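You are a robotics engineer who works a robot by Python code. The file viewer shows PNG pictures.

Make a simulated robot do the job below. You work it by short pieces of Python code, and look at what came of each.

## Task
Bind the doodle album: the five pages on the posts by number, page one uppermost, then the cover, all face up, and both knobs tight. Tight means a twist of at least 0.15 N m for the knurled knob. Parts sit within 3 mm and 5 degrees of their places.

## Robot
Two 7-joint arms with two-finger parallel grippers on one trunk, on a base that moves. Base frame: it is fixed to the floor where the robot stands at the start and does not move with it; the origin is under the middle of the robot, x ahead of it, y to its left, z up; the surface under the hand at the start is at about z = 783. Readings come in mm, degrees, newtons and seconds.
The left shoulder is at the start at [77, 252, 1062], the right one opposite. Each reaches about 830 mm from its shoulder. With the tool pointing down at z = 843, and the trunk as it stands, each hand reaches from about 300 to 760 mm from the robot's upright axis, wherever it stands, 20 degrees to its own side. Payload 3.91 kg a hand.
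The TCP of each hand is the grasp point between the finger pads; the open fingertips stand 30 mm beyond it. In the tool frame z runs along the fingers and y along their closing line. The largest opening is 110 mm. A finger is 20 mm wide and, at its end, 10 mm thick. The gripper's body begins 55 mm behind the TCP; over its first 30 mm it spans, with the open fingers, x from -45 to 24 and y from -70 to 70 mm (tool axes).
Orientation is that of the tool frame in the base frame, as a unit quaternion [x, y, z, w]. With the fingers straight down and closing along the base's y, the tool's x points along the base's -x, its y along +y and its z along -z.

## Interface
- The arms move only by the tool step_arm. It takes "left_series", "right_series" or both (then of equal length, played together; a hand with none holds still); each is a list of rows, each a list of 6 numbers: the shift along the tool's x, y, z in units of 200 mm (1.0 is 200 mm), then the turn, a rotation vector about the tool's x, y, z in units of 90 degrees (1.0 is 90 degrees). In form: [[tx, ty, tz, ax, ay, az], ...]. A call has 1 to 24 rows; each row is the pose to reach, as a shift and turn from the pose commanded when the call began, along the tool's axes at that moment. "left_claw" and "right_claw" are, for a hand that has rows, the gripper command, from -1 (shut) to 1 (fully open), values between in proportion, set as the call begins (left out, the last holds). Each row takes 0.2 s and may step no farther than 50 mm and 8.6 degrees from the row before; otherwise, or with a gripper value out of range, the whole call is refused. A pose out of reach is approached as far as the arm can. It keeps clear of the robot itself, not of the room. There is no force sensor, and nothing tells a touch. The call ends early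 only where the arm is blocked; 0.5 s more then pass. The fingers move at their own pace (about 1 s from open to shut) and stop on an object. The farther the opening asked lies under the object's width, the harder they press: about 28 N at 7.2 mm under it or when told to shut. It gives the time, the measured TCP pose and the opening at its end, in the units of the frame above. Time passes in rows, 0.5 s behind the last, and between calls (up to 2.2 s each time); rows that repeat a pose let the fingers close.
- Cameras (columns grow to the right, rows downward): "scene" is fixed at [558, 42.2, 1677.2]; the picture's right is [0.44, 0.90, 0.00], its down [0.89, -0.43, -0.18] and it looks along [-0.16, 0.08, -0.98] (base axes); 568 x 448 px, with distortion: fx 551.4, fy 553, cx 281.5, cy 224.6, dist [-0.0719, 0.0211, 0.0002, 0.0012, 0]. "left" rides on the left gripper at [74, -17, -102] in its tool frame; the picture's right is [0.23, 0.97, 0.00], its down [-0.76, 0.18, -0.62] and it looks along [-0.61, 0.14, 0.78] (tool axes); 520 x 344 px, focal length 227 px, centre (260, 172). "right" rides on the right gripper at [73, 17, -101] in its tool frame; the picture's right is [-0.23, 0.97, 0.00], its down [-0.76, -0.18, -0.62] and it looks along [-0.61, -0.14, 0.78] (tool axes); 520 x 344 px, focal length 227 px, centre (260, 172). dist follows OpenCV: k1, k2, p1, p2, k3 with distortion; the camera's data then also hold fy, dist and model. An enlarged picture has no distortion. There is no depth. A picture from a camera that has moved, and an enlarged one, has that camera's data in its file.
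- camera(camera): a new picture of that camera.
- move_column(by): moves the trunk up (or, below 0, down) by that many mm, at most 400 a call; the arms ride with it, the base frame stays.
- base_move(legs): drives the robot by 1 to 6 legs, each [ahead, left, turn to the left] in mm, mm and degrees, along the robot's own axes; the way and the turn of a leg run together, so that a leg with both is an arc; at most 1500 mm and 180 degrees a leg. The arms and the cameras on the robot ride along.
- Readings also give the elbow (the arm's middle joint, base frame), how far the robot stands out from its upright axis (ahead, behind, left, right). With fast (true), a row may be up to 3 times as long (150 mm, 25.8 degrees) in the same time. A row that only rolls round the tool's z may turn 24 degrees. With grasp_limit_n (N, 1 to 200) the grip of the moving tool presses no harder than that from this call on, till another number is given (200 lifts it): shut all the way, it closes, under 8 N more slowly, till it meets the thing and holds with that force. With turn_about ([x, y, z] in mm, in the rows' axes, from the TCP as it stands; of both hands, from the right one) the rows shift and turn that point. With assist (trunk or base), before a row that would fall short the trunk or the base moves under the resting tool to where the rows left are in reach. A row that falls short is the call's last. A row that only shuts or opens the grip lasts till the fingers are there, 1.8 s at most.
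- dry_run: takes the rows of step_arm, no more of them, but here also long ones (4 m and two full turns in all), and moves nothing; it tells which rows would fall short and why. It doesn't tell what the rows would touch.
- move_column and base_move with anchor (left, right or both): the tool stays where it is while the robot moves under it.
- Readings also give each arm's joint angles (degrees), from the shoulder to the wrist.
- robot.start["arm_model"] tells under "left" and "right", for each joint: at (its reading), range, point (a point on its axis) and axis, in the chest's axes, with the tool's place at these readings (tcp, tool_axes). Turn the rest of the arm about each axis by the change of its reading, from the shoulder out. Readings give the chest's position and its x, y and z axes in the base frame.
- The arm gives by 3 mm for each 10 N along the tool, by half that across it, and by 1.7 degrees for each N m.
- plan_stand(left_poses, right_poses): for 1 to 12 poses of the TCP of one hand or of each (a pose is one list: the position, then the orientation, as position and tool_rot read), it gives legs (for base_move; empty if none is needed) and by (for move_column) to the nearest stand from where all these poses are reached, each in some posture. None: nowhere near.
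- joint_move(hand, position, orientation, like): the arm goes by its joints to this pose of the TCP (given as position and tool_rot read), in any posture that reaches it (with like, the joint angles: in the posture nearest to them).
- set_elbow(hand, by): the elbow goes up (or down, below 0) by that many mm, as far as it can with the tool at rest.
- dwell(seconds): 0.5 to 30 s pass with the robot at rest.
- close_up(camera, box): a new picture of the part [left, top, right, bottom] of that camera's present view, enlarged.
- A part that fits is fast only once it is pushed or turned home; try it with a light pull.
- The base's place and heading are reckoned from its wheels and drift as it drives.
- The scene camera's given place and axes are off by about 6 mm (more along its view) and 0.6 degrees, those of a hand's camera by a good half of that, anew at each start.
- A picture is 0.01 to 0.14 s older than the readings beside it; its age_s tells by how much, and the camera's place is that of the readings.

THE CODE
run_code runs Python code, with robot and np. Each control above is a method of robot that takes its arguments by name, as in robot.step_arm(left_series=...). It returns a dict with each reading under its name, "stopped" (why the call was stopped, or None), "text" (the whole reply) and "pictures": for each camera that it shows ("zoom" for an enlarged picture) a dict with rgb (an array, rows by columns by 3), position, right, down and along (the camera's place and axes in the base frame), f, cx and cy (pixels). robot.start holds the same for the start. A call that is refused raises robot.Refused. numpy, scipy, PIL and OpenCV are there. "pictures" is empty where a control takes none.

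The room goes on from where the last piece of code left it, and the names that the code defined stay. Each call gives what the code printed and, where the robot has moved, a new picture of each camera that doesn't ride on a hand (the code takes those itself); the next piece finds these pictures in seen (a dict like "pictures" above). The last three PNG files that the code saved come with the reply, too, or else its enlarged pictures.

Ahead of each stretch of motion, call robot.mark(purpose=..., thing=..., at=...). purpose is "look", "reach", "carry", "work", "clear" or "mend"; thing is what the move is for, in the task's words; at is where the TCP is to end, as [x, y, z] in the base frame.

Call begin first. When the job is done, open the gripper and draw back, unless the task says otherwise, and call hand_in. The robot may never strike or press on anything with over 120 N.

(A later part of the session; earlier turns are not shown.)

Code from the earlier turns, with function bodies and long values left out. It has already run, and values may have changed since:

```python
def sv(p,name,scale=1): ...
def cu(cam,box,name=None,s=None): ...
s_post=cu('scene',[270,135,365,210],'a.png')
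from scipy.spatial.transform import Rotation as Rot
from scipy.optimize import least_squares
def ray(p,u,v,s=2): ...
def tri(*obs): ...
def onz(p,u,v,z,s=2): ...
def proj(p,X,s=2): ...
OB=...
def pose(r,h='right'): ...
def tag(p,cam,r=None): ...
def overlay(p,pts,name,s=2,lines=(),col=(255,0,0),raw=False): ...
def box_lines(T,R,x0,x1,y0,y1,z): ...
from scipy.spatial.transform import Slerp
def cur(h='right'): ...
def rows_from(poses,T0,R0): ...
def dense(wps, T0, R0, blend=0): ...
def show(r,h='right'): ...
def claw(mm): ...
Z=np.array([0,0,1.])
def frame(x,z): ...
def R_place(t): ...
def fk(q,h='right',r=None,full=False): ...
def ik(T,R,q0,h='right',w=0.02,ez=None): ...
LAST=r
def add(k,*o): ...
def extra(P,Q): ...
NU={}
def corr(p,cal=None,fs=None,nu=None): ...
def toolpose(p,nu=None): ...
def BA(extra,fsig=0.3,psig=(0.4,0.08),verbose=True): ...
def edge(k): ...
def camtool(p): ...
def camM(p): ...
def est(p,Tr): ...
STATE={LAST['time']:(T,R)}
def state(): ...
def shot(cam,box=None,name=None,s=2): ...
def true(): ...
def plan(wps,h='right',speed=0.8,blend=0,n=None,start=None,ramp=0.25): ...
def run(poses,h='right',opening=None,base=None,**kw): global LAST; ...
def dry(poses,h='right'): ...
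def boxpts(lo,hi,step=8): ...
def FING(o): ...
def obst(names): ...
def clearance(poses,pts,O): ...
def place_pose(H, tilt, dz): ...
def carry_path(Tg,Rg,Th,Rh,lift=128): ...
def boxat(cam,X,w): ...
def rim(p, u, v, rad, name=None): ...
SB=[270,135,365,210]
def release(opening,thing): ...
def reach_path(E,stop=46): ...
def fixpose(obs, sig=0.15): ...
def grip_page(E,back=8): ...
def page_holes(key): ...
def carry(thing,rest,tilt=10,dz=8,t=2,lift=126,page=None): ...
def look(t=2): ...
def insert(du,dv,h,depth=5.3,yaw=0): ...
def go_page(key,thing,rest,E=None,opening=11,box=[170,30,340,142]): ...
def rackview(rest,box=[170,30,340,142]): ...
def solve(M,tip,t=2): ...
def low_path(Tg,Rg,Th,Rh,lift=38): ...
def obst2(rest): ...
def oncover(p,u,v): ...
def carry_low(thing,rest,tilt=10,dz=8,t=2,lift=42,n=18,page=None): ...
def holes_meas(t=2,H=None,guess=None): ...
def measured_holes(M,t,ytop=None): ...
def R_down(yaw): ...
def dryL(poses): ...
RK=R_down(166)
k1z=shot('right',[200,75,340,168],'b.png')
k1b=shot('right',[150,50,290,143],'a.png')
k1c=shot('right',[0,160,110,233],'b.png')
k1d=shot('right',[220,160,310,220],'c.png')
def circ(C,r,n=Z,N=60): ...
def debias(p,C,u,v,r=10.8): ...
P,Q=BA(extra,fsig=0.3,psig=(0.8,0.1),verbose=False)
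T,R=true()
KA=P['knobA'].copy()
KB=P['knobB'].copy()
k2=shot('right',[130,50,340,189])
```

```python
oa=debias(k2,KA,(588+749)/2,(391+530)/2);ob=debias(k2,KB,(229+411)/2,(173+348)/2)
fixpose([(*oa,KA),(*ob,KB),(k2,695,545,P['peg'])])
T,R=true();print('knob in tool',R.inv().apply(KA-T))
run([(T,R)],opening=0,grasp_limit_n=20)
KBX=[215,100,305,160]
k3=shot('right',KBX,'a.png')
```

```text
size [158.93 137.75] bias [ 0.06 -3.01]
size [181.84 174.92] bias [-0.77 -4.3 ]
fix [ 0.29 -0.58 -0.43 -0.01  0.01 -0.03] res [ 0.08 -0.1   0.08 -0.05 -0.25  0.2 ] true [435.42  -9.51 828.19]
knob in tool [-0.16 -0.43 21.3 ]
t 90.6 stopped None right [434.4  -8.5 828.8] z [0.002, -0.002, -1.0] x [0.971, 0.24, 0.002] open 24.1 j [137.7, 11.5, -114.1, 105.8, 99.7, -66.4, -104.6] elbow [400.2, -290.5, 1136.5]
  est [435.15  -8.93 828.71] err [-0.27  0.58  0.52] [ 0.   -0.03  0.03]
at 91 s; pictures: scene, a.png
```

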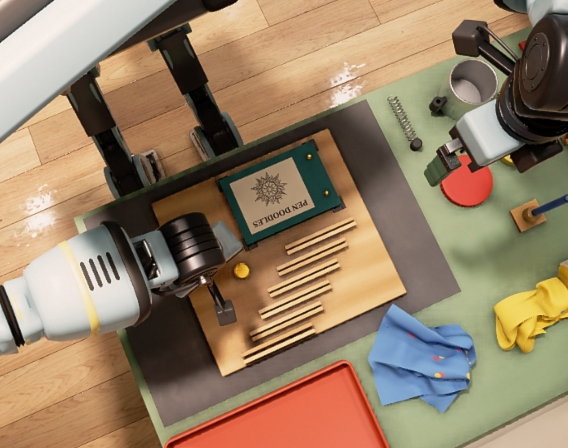

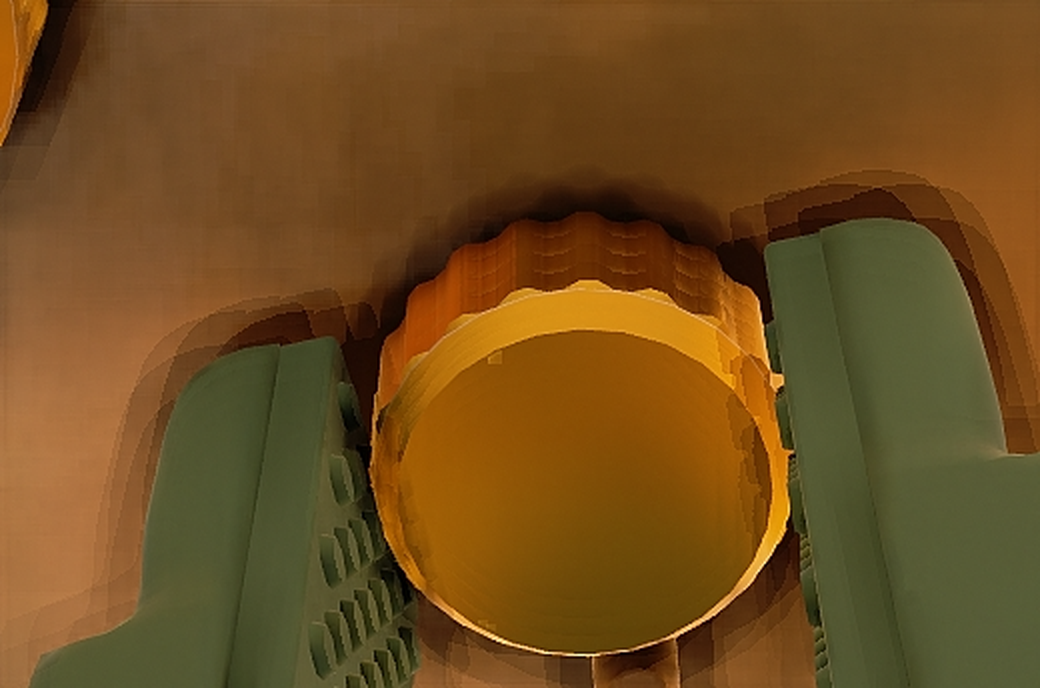

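```python
sc1=shot('scene',SB,'a.png');sc2=shot('scene',[212,160,307,235],'b.png');k3b=shot('right',[0,105,200,237],'c.png')
```

```text
at 91 s; pictures: a.png, b.png, c.png
```

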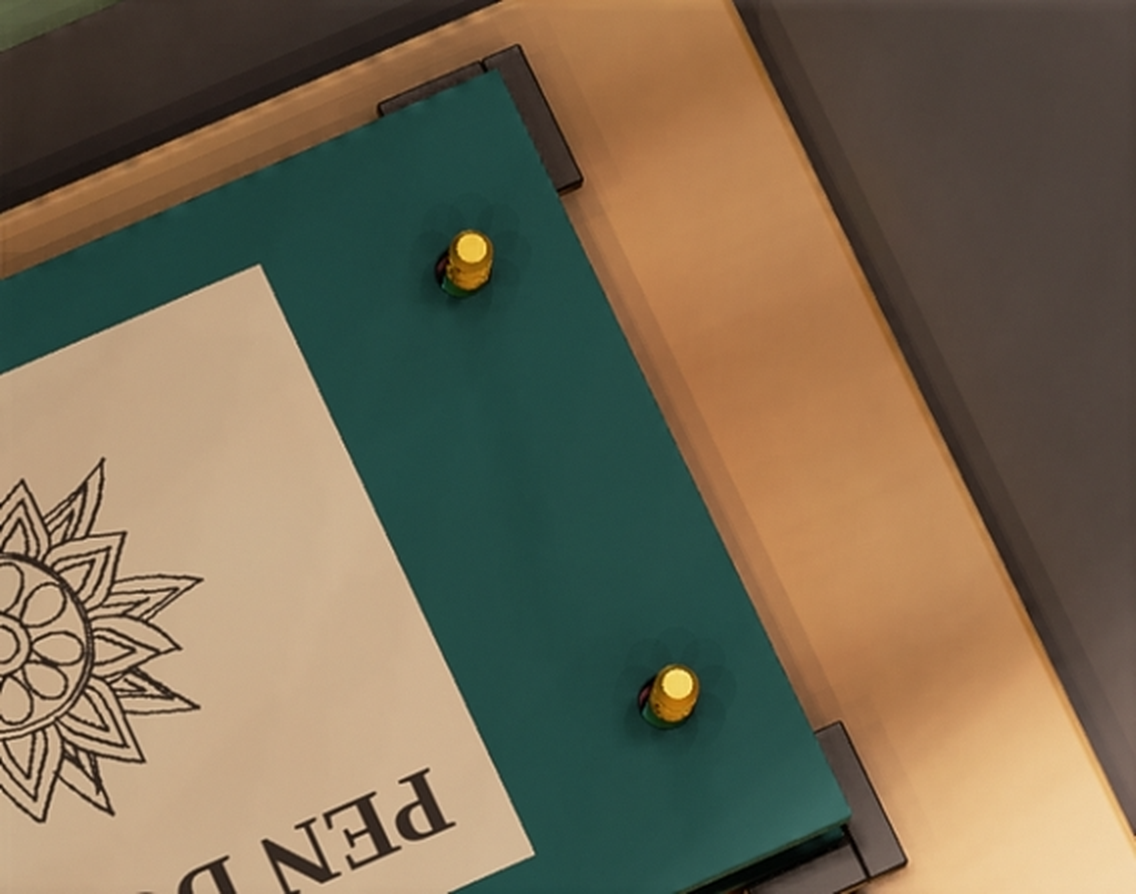

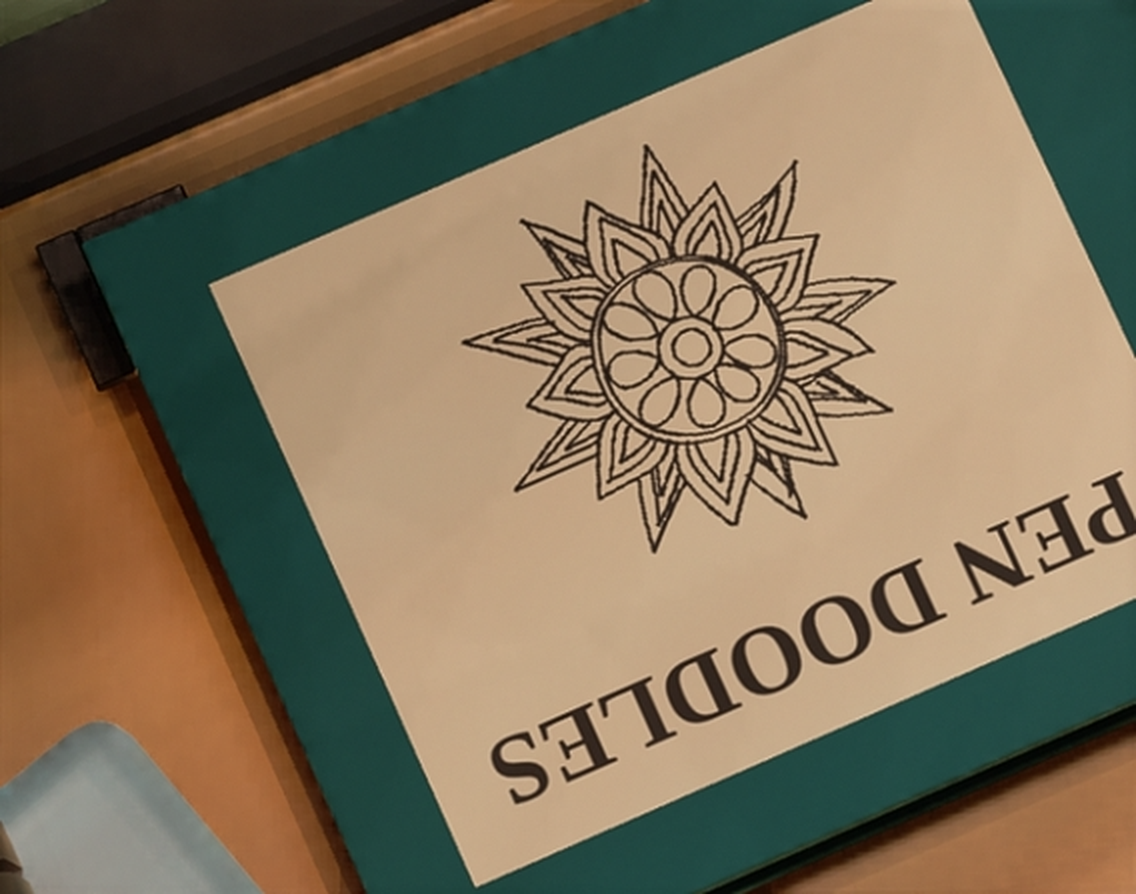

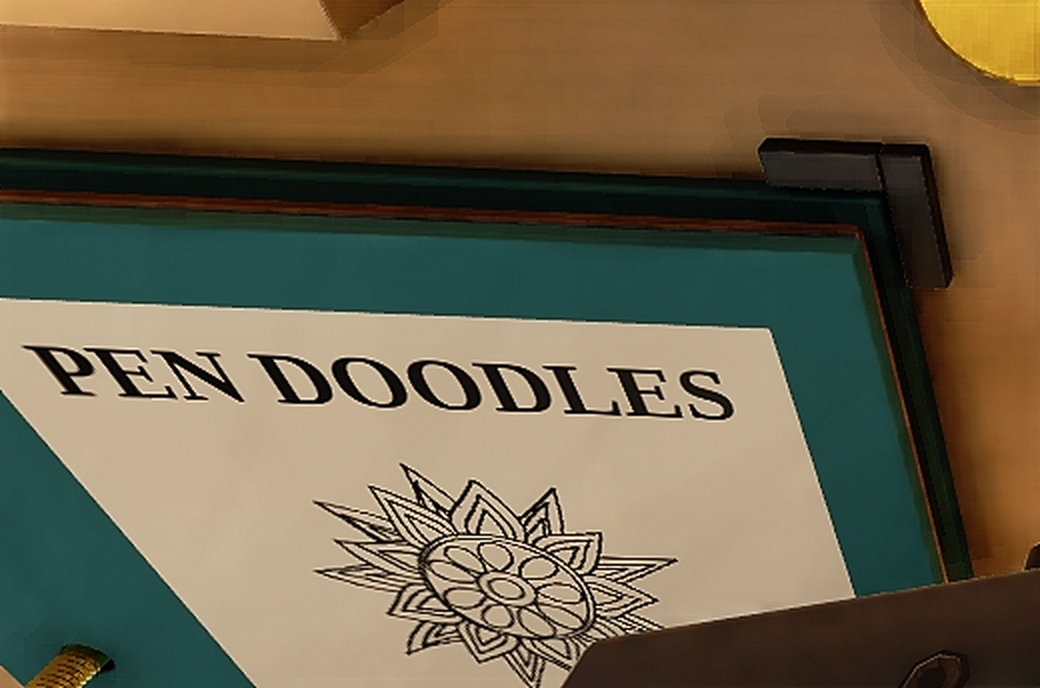

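```python
NU[LAST['time']]=NU[89.6].copy()
a_,e=tri((corr(sc1),261,263),(corr(k1c),686,498));print(a_,e)
b_,e=tri((corr(sc2),477,888),(corr(k3b),770,328));print(b_,e)
ZC=(a_[2]+b_[2])/2
LM={'lNL':onz(corr(sc1),261,263,ZC),'lFL':onz(corr(sc1),535,856,ZC),'lNR':onz(corr(sc2),208,285,ZC),'lFR':onz(corr(sc2),477,888,ZC),'cNL':onz(corr(sc1),499,69,ZC),'cFL':onz(corr(sc1),851,819,ZC),'mid':onz(corr(sc2),691,348,ZC),'postN':P['postN'],'postF':P['postF']}
print(LM)
def knob_in_tool(p,bb,z0=21.3):
    T,R=true();q=corr(p)
    def f(x):
        uv=proj(q,circ(T+R.apply(x),10.9,R.apply([0,0,1]),200));return np.r_[(np.r_[uv.min(0),uv.max(0)]-bb)/2,(x[2]-z0)/0.3]
    s=least_squares(f,[0,0,z0]);print('knob top in tool',s.x,s.fun);return s.x
KT=knob_in_tool(k3,[398,330,772,653])
T,R=true();robot.mark(purpose='carry',thing='first knob',at=[float(P['postF'][0]),float(P['postF'][1]),850.])
run(plan([(T+Z*55,R)],n=4))
k4=shot('right',KBX,'a.png')
```

```text
[331.99 185.88 812.5 ] [0.02 0.02]
[418.1   72.09 812.64] [0.09 0.09]
{'lNL': array([331.99, 185.85, 812.57]), 'lFL': array([422.3 , 182.05, 812.57]), 'lNR': array([327.84,  75.38, 812.57]), 'lFR': array([418.16,  72.15, 812.57]), 'cNL': array([321.6 , 227.56, 812.57]), 'cFL': array([436.53, 222.57, 812.57]), 'mid': array([364.43, 130.11, 812.57]), 'postN': array([345.44, 210.89, 822.6 ]), 'postF': array([411.57, 208.32, 822.6 ])}
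knob top in tool [-0.16 -0.06 21.2 ] [ 0.41  0.36 -0.4  -0.48 -0.33]
t 91.9 stopped None right [435.4  -8.9 883.2] z [0.002, 0.0, -1.0] x [0.971, 0.24, 0.002] open 24.1 j [143.2, 12.9, -110.2, 106.2, 106.1, -70.6, -106.9] elbow [391.4, -301.7, 1167.5]
  est [435.75  -9.31 883.44] err [0.32 0.21 0.15] [0.1  0.13 0.03]
at 92 s; pictures: scene, a.png
```

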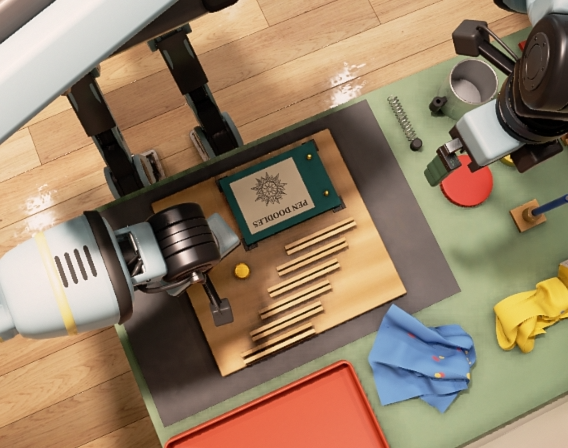

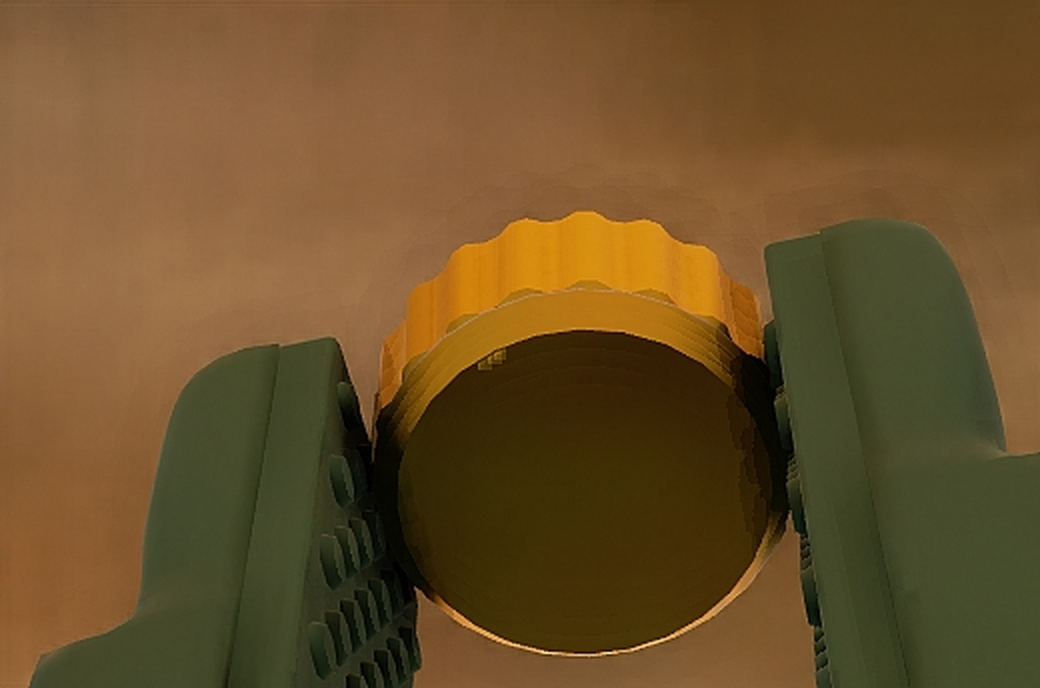

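```python
r=robot.base_move(legs=[[0,165,0]]);LAST=r;show(r);print(r['robot x, y, heading'],r['left_position'])
k5=shot('right',name='a.png')
def lmview(p,name='a.png',keys=None):
    H,W=p['rgb'].shape[:2];pts=[]
    for k,X in LM.items():
        uv=proj(corr(p),X)
        if 0<uv[0]<2*W and 0<uv[1]<2*H: print(k,uv.round(1));pts.append(X)
    overlay(p,pts,name)
lmview(k5)
```

```text
t 93.8 stopped None right [435.7 160.5 884.2] z [0.002, -0.002, -1.0] x [0.971, 0.24, 0.002] open 24.1 j [143.2, 12.9, -110.1, 106.2, 106.1, -70.6, -106.9] elbow [390.1, -132.5, 1170.0]
[1.2, 166.2, -0.1] [491.4, 500.4, 1113.8]
lNL [478.7 399.6]
lFL [478.2 254.2]
lNR [672.2 406.2]
lFR [723.4 265.2]
cNL [407.2 411.8]
cFL [380.5 222.6]
mid [582.9 356.1]
postN [428.8 394.6]
postF [417.7 286.4]
at 94 s; pictures: scene, a.png
```

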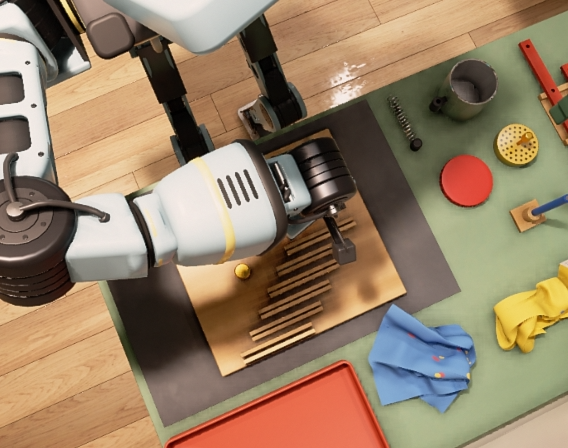

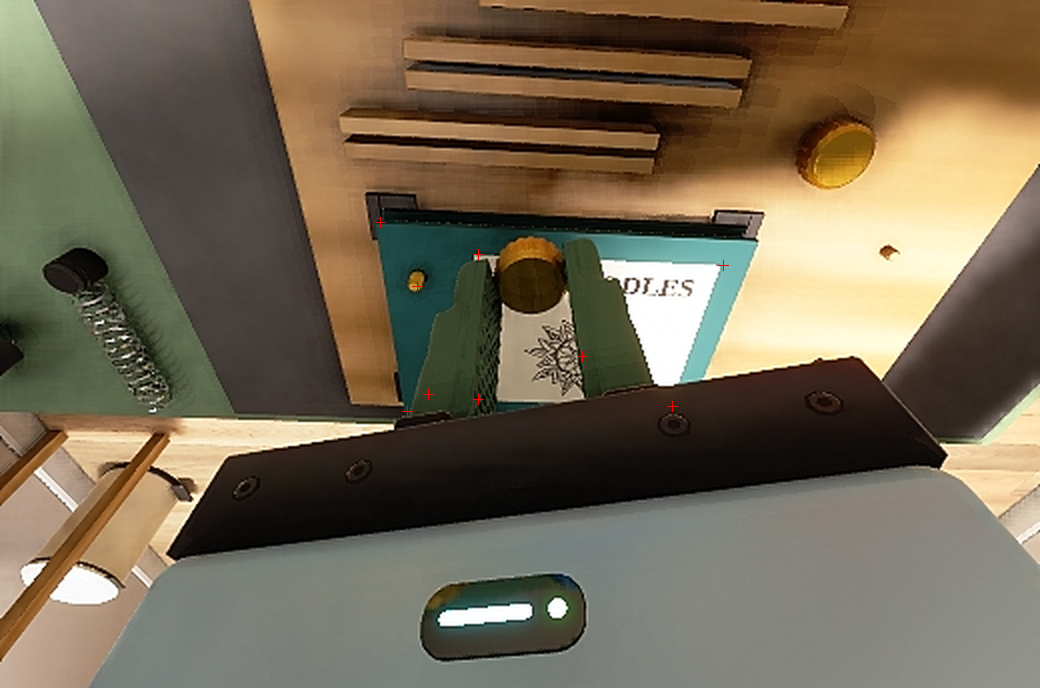

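```python
k5a=shot('right',[175,100,265,160]);lmview(k5a,'a.png');sv(k5a,'a.png',2)
k5b=shot('right',[330,50,470,143]);lmview(k5b,'b.png');sv(k5b,'b.png',2)
uv=proj(corr(k5b),circ(KB,10.8,N=200));print(uv.min(0),uv.max(0),proj(corr(k5b),P['peg']))
```

```text
lFL [739.1 310.9]
cFL [178.9 129.3]
postF [392.3 495.4]
lFR [236.6 610.9]
[586.42 115.03] [805.37 322.68] [878.26 579.32]
at 94 s; pictures: a.png, b.png
```

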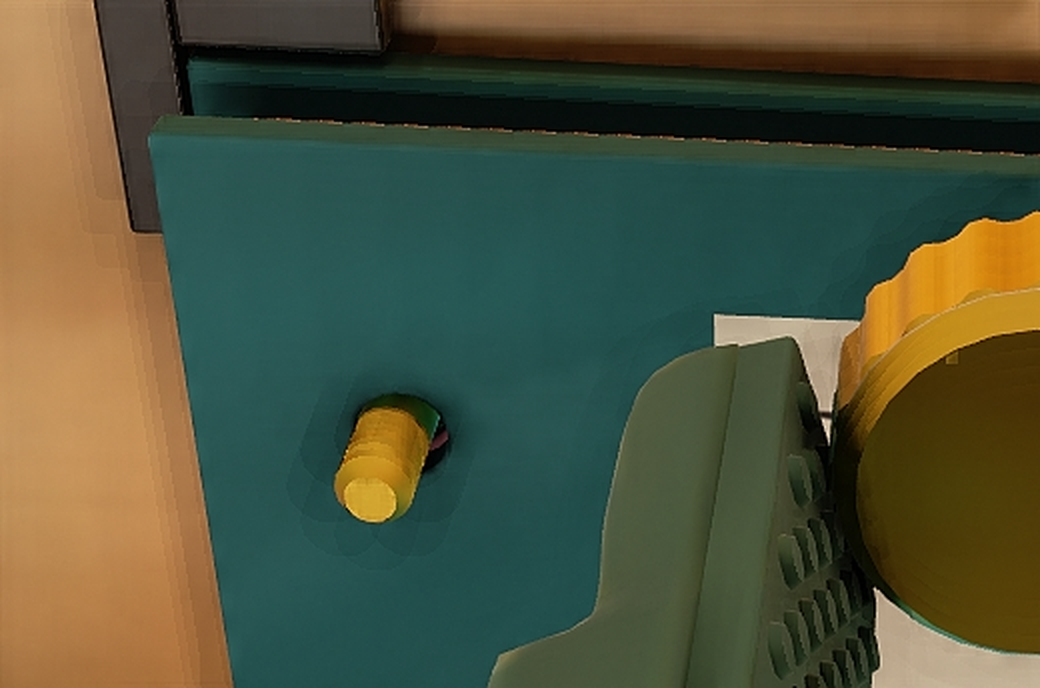

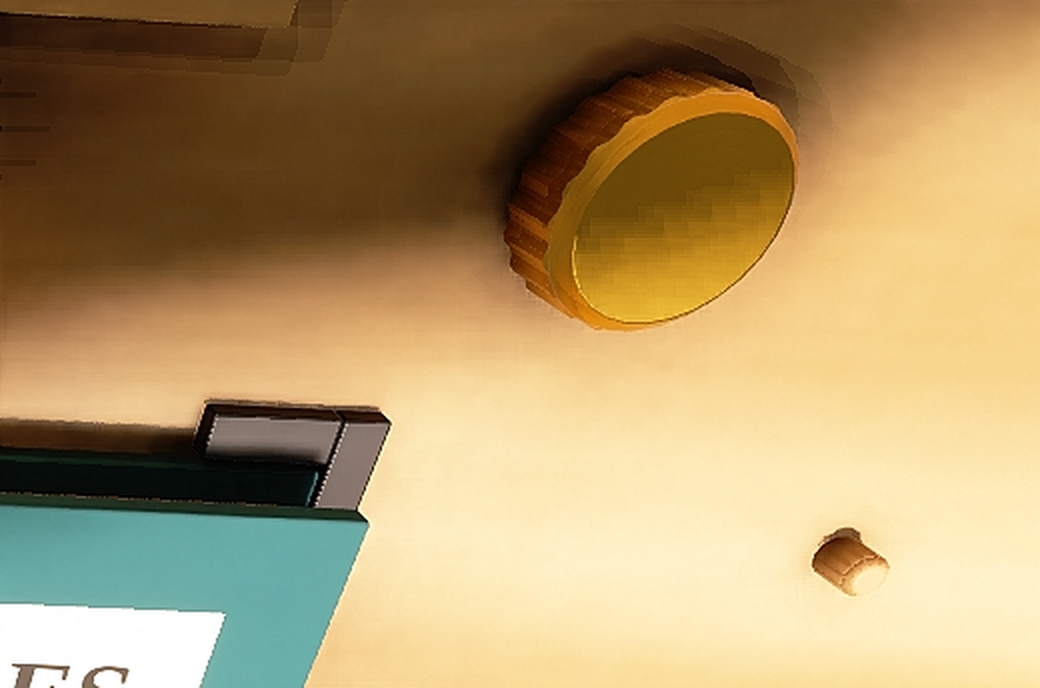

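```python
def fixpose(obs,sig=0.15,ps=(0.8,0.8,0.8,0.08,0.08,0.08),n0=None):
    t=LAST['time'];n0=DRIFT if n0 is None else n0
    def f(n):
        nu=dict(NU);nu[t]=n;r=[(n-n0)/np.array(ps)]
        for p,u,v,X in obs:
            r.append((proj(corr(p,nu=nu),X)-[u,v])*np.linalg.norm(X-p['position'])/p['f']/2/sig)
        return np.concatenate(r)
    s=least_squares(f,n0,loss='soft_l1');NU[t]=s.x;print('fix',s.x,'res',s.fun[6:]*sig,'true',true()[0])
DRIFT=np.zeros(6)
fixpose([(k5a,371,499,P['postF']),(k5a,714,314,LM['lFL']),(k5a,149,136,LM['cFL']),(k5b,225,614,LM['lFR']),(*debias(k5b,KB,(572+795)/2,(112+323)/2),KB),(k5b,870,579,P['peg'])],ps=(3,3,1,0.1,0.1,0.5))
DRIFT=NU[LAST['time']].copy();DRIFT[2:5]=0
def state():
    t=LAST['time']
    if t not in STATE: STATE[t]=est(robot.camera(camera='right')['pictures']['right'],cur()[0]);NU[t]=DRIFT.copy()
    return STATE[t]
KBOT=KT+np.array([0,0,11.45])
def knob_pose(post,yaw,dz):
    R=R_down(yaw);return P[post]+Z*dz-R.apply(KBOT),R
T,R=true();Th,Rh=knob_pose('postF',112,6)
path=plan([(Th+Z*16,Slerp([0,1],Rot.concatenate([R,Rh]))(0.85)),(Th,Rh)],n=11,blend=0.4);dry(path)
run(path);print(LAST['text'].split('right_elbow')[1][:120])
k6=shot('right');lmview(k6)
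```

```text
size [218.95 207.65] bias [ 1.64 -3.82]
fix [-0.05 -1.87 -0.76  0.01 -0.   -0.13] res [-0.3   0.15  0.05  0.09  0.18 -0.13 -0.06 -0.24  0.04  0.03 -0.01  0.01] true [436.06 158.25 883.39]
every row is in reach
t 96.5 stopped None right [411.2 209.1 860.4] z [0.003, 0.002, -1.0] x [0.372, 0.928, 0.003] open 24.1 j [136.4, 5.5, -106.1, 103.3, 100.8, -72.6, -153.9] elbow [403.7, -86.8, 1137.0]
  est [411.89 207.85 860.94] err [ 0.2  -0.6  -0.31] [ 0.17 -0.17  0.03]
: [403.7, -86.8, 1137.0]
right joints allow a turn about the tool's z of: [280.0, -20.0]
trunk travel left (down, up): [
lNL [416.2 374. ]
lFL [587.6 284.4]
lNR [538.8 490.4]
lFR [684.6 436.2]
cNL [331.9 325.2]
cFL [565. 181.]
mid [539.2 414.1]
postN [394.  339.4]
postF [529.2 262. ]
at 96 s; pictures: scene, a.png
```

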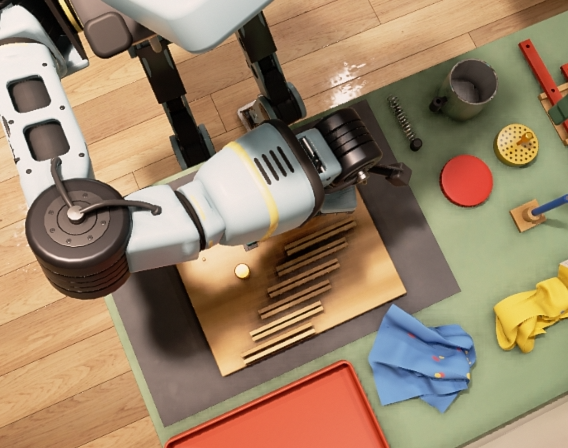

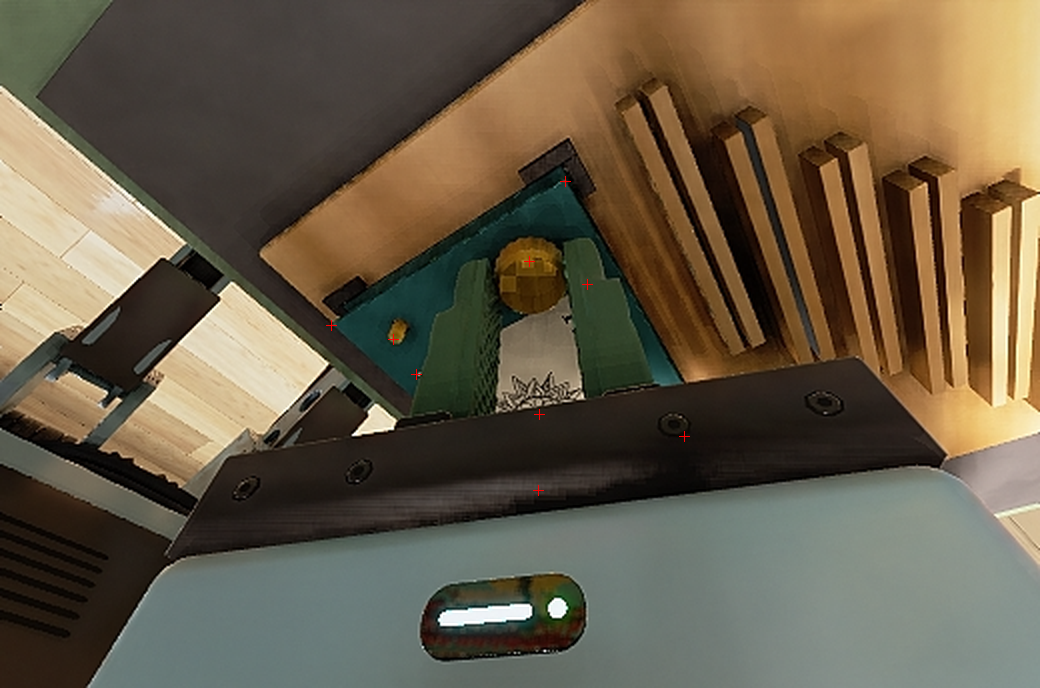

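```python
k6a=shot('right',[150,135,240,195]);lmview(k6a,'a.png');sv(k6a,'a.png',2)
k6b=shot('right',[240,62,330,122]);lmview(k6b,'b.png');sv(k6b,'b.png',2)
k6c=shot('right',[215,150,305,210]);lmview(k6c,'c.png');sv(k6c,'c.png',2)
```

```text
lNL [670.1 596.5]
cNL [187.1 316.6]
postN [542.9 398.1]
cFL [491.4 327.1]
mid [630.2 654.1]
at 96 s; pictures: a.png, b.png, c.png
```

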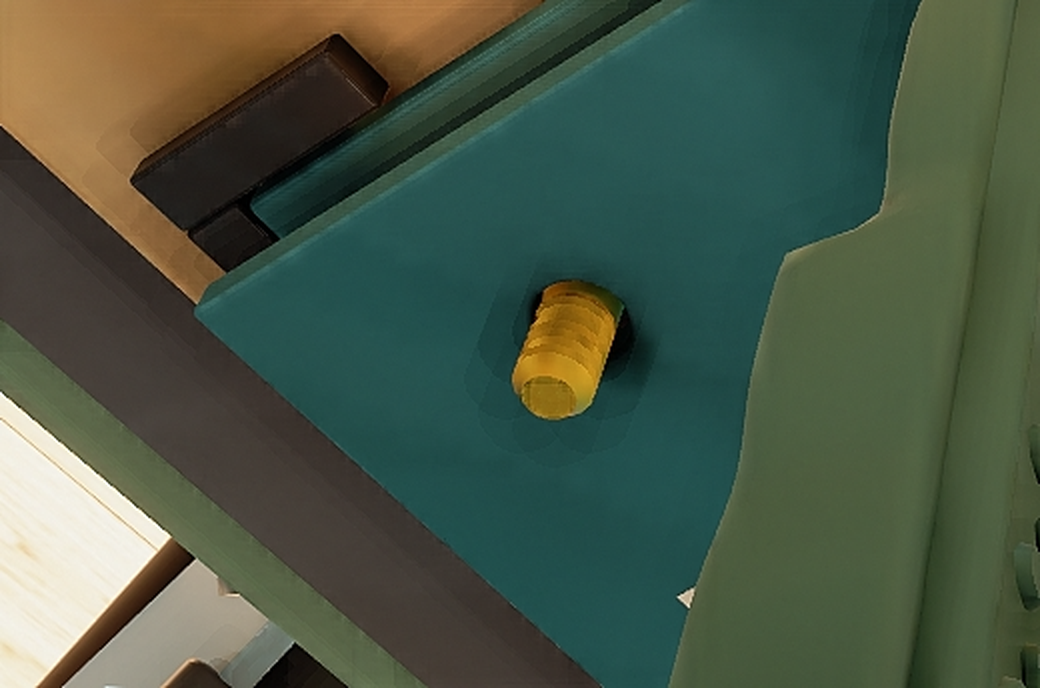

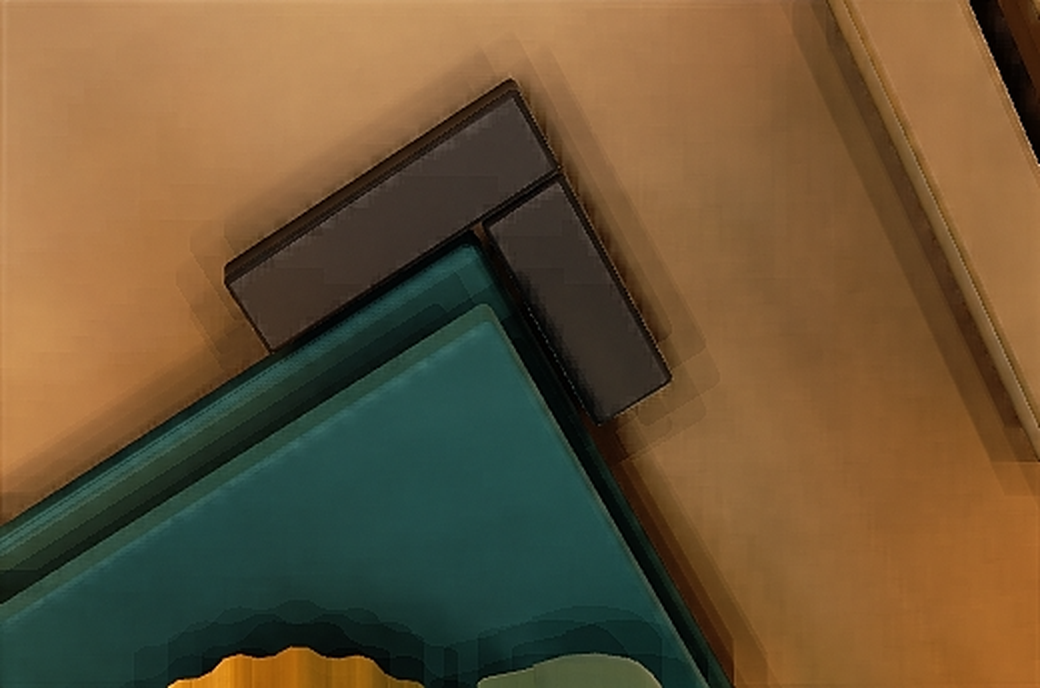

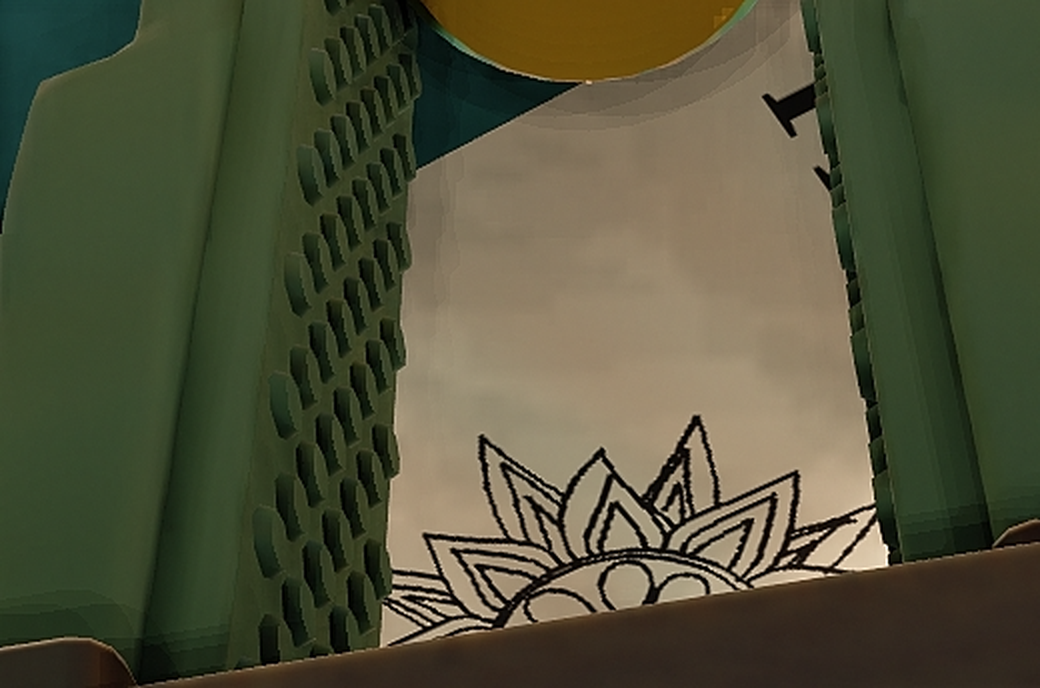

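```python
LM['t1']=onz(corr(sc2),894,281,ZC);LM['t2']=onz(corr(sc2),796,161,ZC)
fixpose([(k6a,549,397,P['postN']),(k6a,677,598,LM['lNL']),(k6a,195,316,LM['cNL']),(k6b,495,324,LM['cFL']),(k6c,696,416,LM['t1']),(k6c,482,436,LM['t2'])],ps=(0.8,0.8,0.8,0.08,0.08,0.15))
def krel(post):
    T,R=true();d=T+R.apply(KBOT)-P[post];print('knob bottom rel',d,'tilt',np.degrees(R.apply([0,0,1])[:2]));return d
d=krel('postF')
# guide corners as more landmarks
for nm,uvs,pp,uvh in(('gFLo',(906,862),k6b,(516,91)),('gNLo',(520,45),k6a,(131,182)),('gFL2',(841,723),k6b,(226,282)),('gNL2',(582,181),k6a,(329,49))):
    X,e=tri((corr(s_post),*uvs),(corr(pp),*uvh));print(nm,X,e);LM[nm]=X
```

```text
fix [-0.48 -1.82  0.25 -0.05  0.01 -0.4 ] res [  0.15  -0.06   0.15  -0.31   0.05   0.03   0.02  -0.2  -16.89   1.4  -13.84  11.16] true [411.46 207.89 861.19]
knob bottom rel [-0.13 -0.48  5.95] tilt [0.16 0.12]
gFLo [443.39 229.42 798.78] [0.14 0.14]
gNLo [315.69 234.96 798.03] [0.13 0.13]
gFL2 [421.99 230.37 798.8 ] [0.03 0.03]
gNL2 [336.9  233.96 796.93] [0.06 0.06]
at 96 s; pictures: none, as the robot has not moved
```

```python
LM['t3']=onz(corr(sc2),891,410,ZC)
fixpose([(k6a,549,397,P['postN']),(k6a,677,598,LM['lNL']),(k6a,195,316,LM['cNL']),(k6b,495,324,LM['cFL']),(k6c,696,416,LM['t3']),(k6c,482,436,LM['t1'])],ps=(0.8,0.8,0.8,0.08,0.08,0.15))
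d=krel('postF')
for nm,uvs,pp,uvh in(('gFLo',(906,862),k6b,(516,91)),('gNLo',(520,45),k6a,(131,182)),('gFL2',(841,723),k6b,(226,282)),('gNL2',(582,181),k6a,(329,49))):
    X,e=tri((corr(s_post),*uvs),(corr(pp),*uvh));print(nm,X,e);LM[nm]=X
```

```text
fix [-0.34 -1.71  0.22  0.02 -0.   -0.26] res [ 0.04  0.02 -0.03 -0.19 -0.07  0.05  0.05  0.06  0.11 -0.03 -0.1   0.02] true [411.6  208.   861.16]
knob bottom rel [ 0.01 -0.33  5.92] tilt [0.18 0.19]
gFLo [443.38 229.54 798.25] [0.21 0.21]
gNLo [315.71 234.93 797.99] [0.08 0.08]
gFL2 [421.96 230.46 798.33] [0. 0.]
gNL2 [336.9  233.96 796.83] [0.03 0.03]
at 96 s; pictures: none, as the robot has not moved
```

```python
YAW=112
DRIFT=0.5*DRIFT+0.5*NU[LAST['time']];DRIFT[2:5]=0
a_=knob_pose('postF',YAW,2.0);b_=knob_pose('postF',YAW,-3.0)
run([knob_pose('postF',YAW,4.5),a_,knob_pose('postF',YAW,0),knob_pose('postF',YAW,-1.8),b_]);CMDZ=-3.0
def views(boxes):
    out=[]
    for b,n in zip(boxes,'abc'):
        p=shot('right',b);print(n);lmview(p,n+'.png');out.append(p)
    return out
vs=views([[140,135,230,195],[240,62,330,122],KBX]);krel('postF')
```

```text
t 97.7 stopped None right [410.9 210.1 852.8] z [-0.003, 0.001, -1.0] x [0.371, 0.929, -0.001] open 24.1 j [135.4, 5.3, -106.6, 102.9, 100.2, -72.3, -154.0] elbow [403.7, -86.0, 1129.0]
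  est [411.47 208.41 852.96] err [-0.22 -0.03  0.72] [ 0.01  0.13 -0.13]
a
lNL [779.8 660.7]
cNL [280.5 379.7]
postN [645.9 467. ]
gNLo [218.1 237. ]
gNL2 [420.3 102.1]
b
cFL [513.9 373.5]
gFLo [532.4 129.5]
gFL2 [232.5 323.7]
c
lFL [932.9 543.4]
postF [586.3 417.9]
knob bottom rel [-0.29 -0.03 -2.28] tilt [-0.13  0.01]
at 98 s; pictures: scene, a.png, b.png, c.png
```

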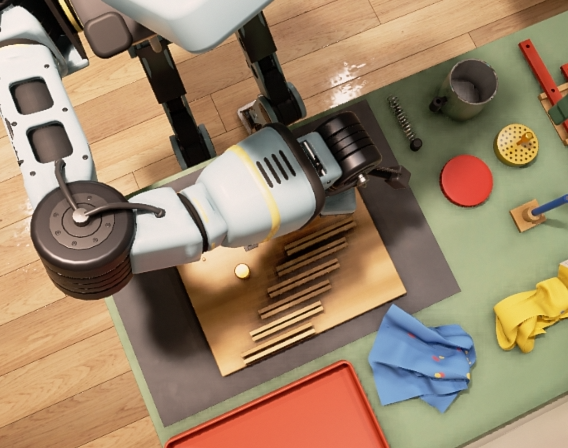

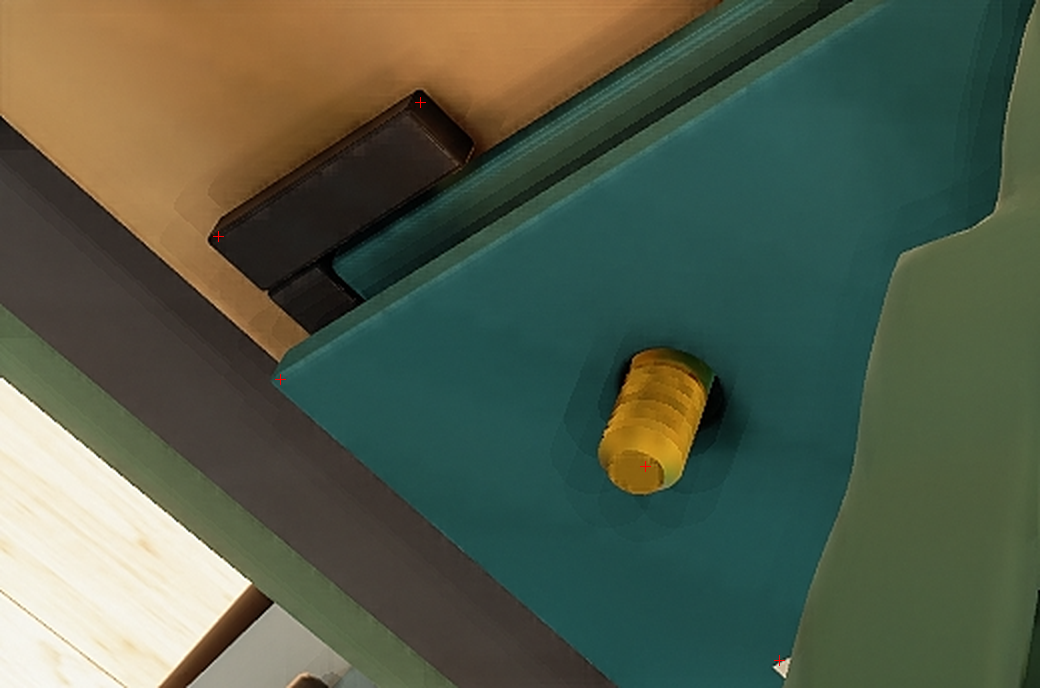

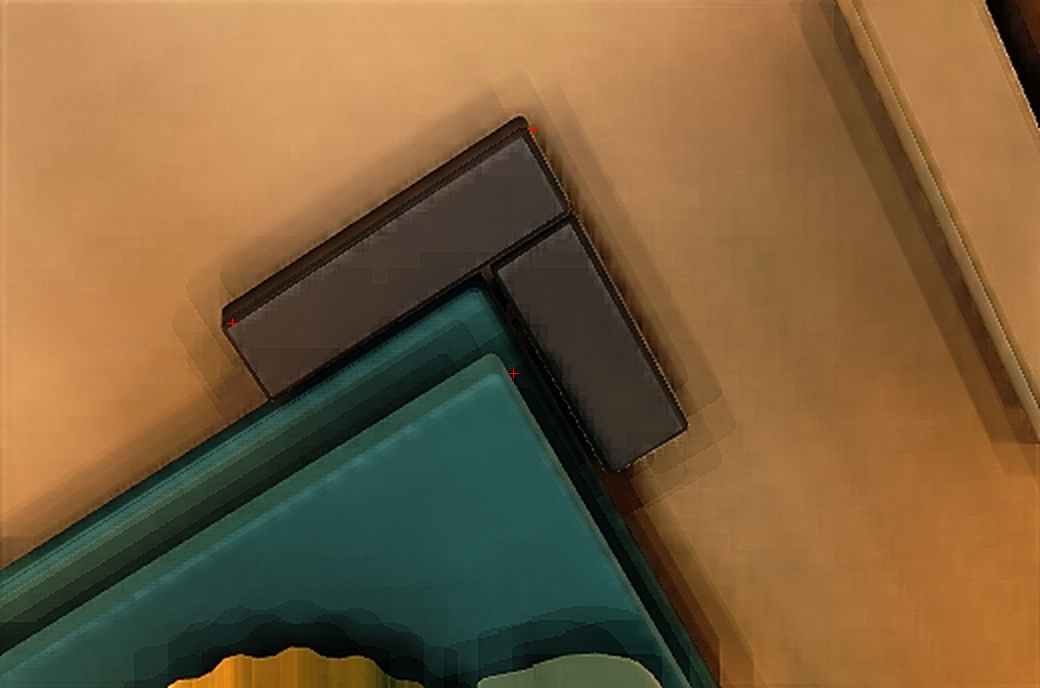

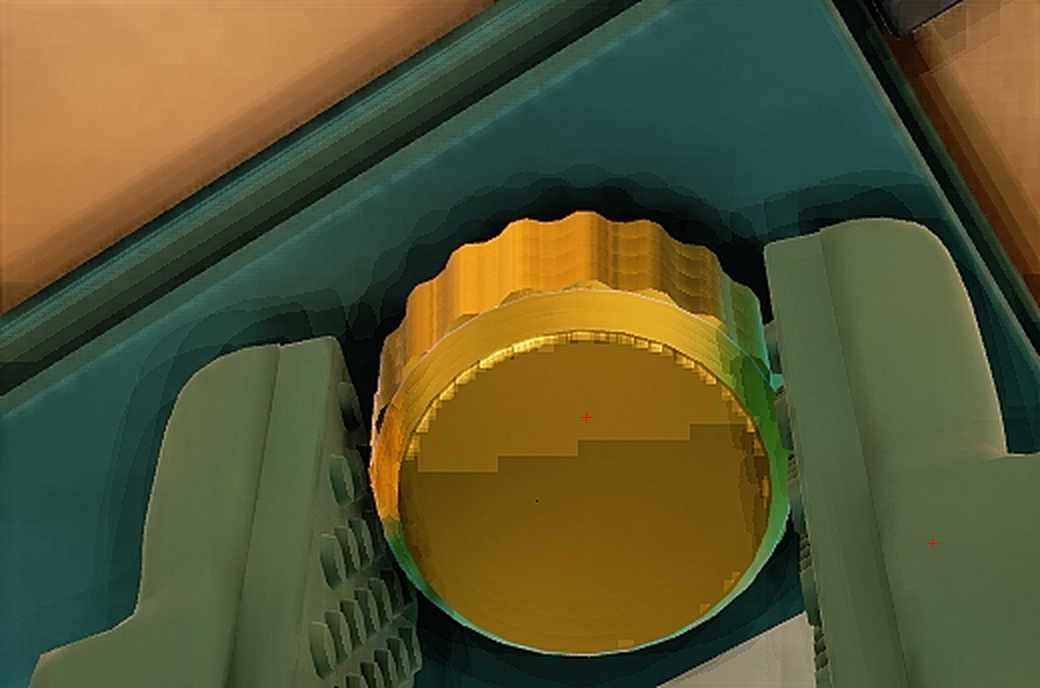

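```python
PS=(0.8,0.8,0.8,0.08,0.08,0.12)
fixpose([(vs[0],636,471,P['postN']),(vs[0],772,666,LM['lNL']),(vs[0],271,382,LM['cNL']),(vs[0],208,240,LM['gNLo']),(vs[1],506,372,LM['cFL']),(vs[1],526,130,LM['gFLo']),(vs[1],223,326,LM['gFL2'])],ps=PS)
d=krel('postF')
T,R=true()
for tot in(270,290,310,320):
    print(tot,end=' ');dry([(T,R*Rot.from_euler('z',a,degrees=True)) for a in np.linspace(0,tot,15)[1:]]) if tot<=180 else print(robot.dry_run(right_series=[[0,0,0,0,0,float(a/90)] for a in np.linspace(0,tot,17)[1:]])['text'])
```

```text
fix [ 0.12 -2.2  -0.58  0.01 -0.01 -0.19] res [ 0.03 -0.01 -0.01 -0.1  -0.05  0.09  0.03 -0.    0.01  0.15 -0.07 -0.02  0.08 -0.09] true [411.79 208.   852.38]
knob bottom rel [ 0.04 -0.43 -2.86] tilt [-0.12  0.02]
270 every row is in reach
290 every row is in reach
310 every row is in reach
320 every row is in reach
at 98 s; pictures: scene
```

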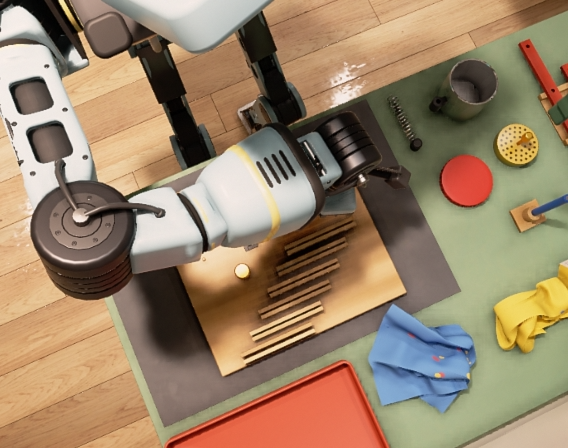

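```python
T,R=true();T2=T+np.array([0,0.3,0])
run([(T2-Z*1.2,R),(T2-Z*2.4,R),(T2-Z*3.0,R)]);CMDZ=-6.0
vs=views([[140,140,230,200],[240,62,330,122],KBX]);krel('postF')
```

```text
t 98.5 stopped None right [411.5 210.5 849.8] z [-0.001, 0.002, -1.0] x [0.371, 0.929, 0.001] open 24.1 j [135.2, 5.2, -106.8, 102.9, 99.8, -72.1, -153.8] elbow [401.5, -85.3, 1130.8]
  est [411.41 208.82 850.21] err [-0.38  0.52  0.82] [ 0.06 -0.06  0.02]
a
lNL [776.7 632. ]
cNL [272.  350.1]
postN [641.2 439.4]
gNLo [209.5 204.8]
gNL2 [413.6  69.2]
b
cFL [522.  396.5]
gFLo [540.4 149.1]
gFL2 [236.5 344.8]
c
lFL [941.1 570.2]
postF [591.3 445.6]
knob bottom rel [-0.31  0.42 -5.04] tilt [-0.06  0.08]
at 99 s; pictures: scene, a.png, b.png, c.png
```

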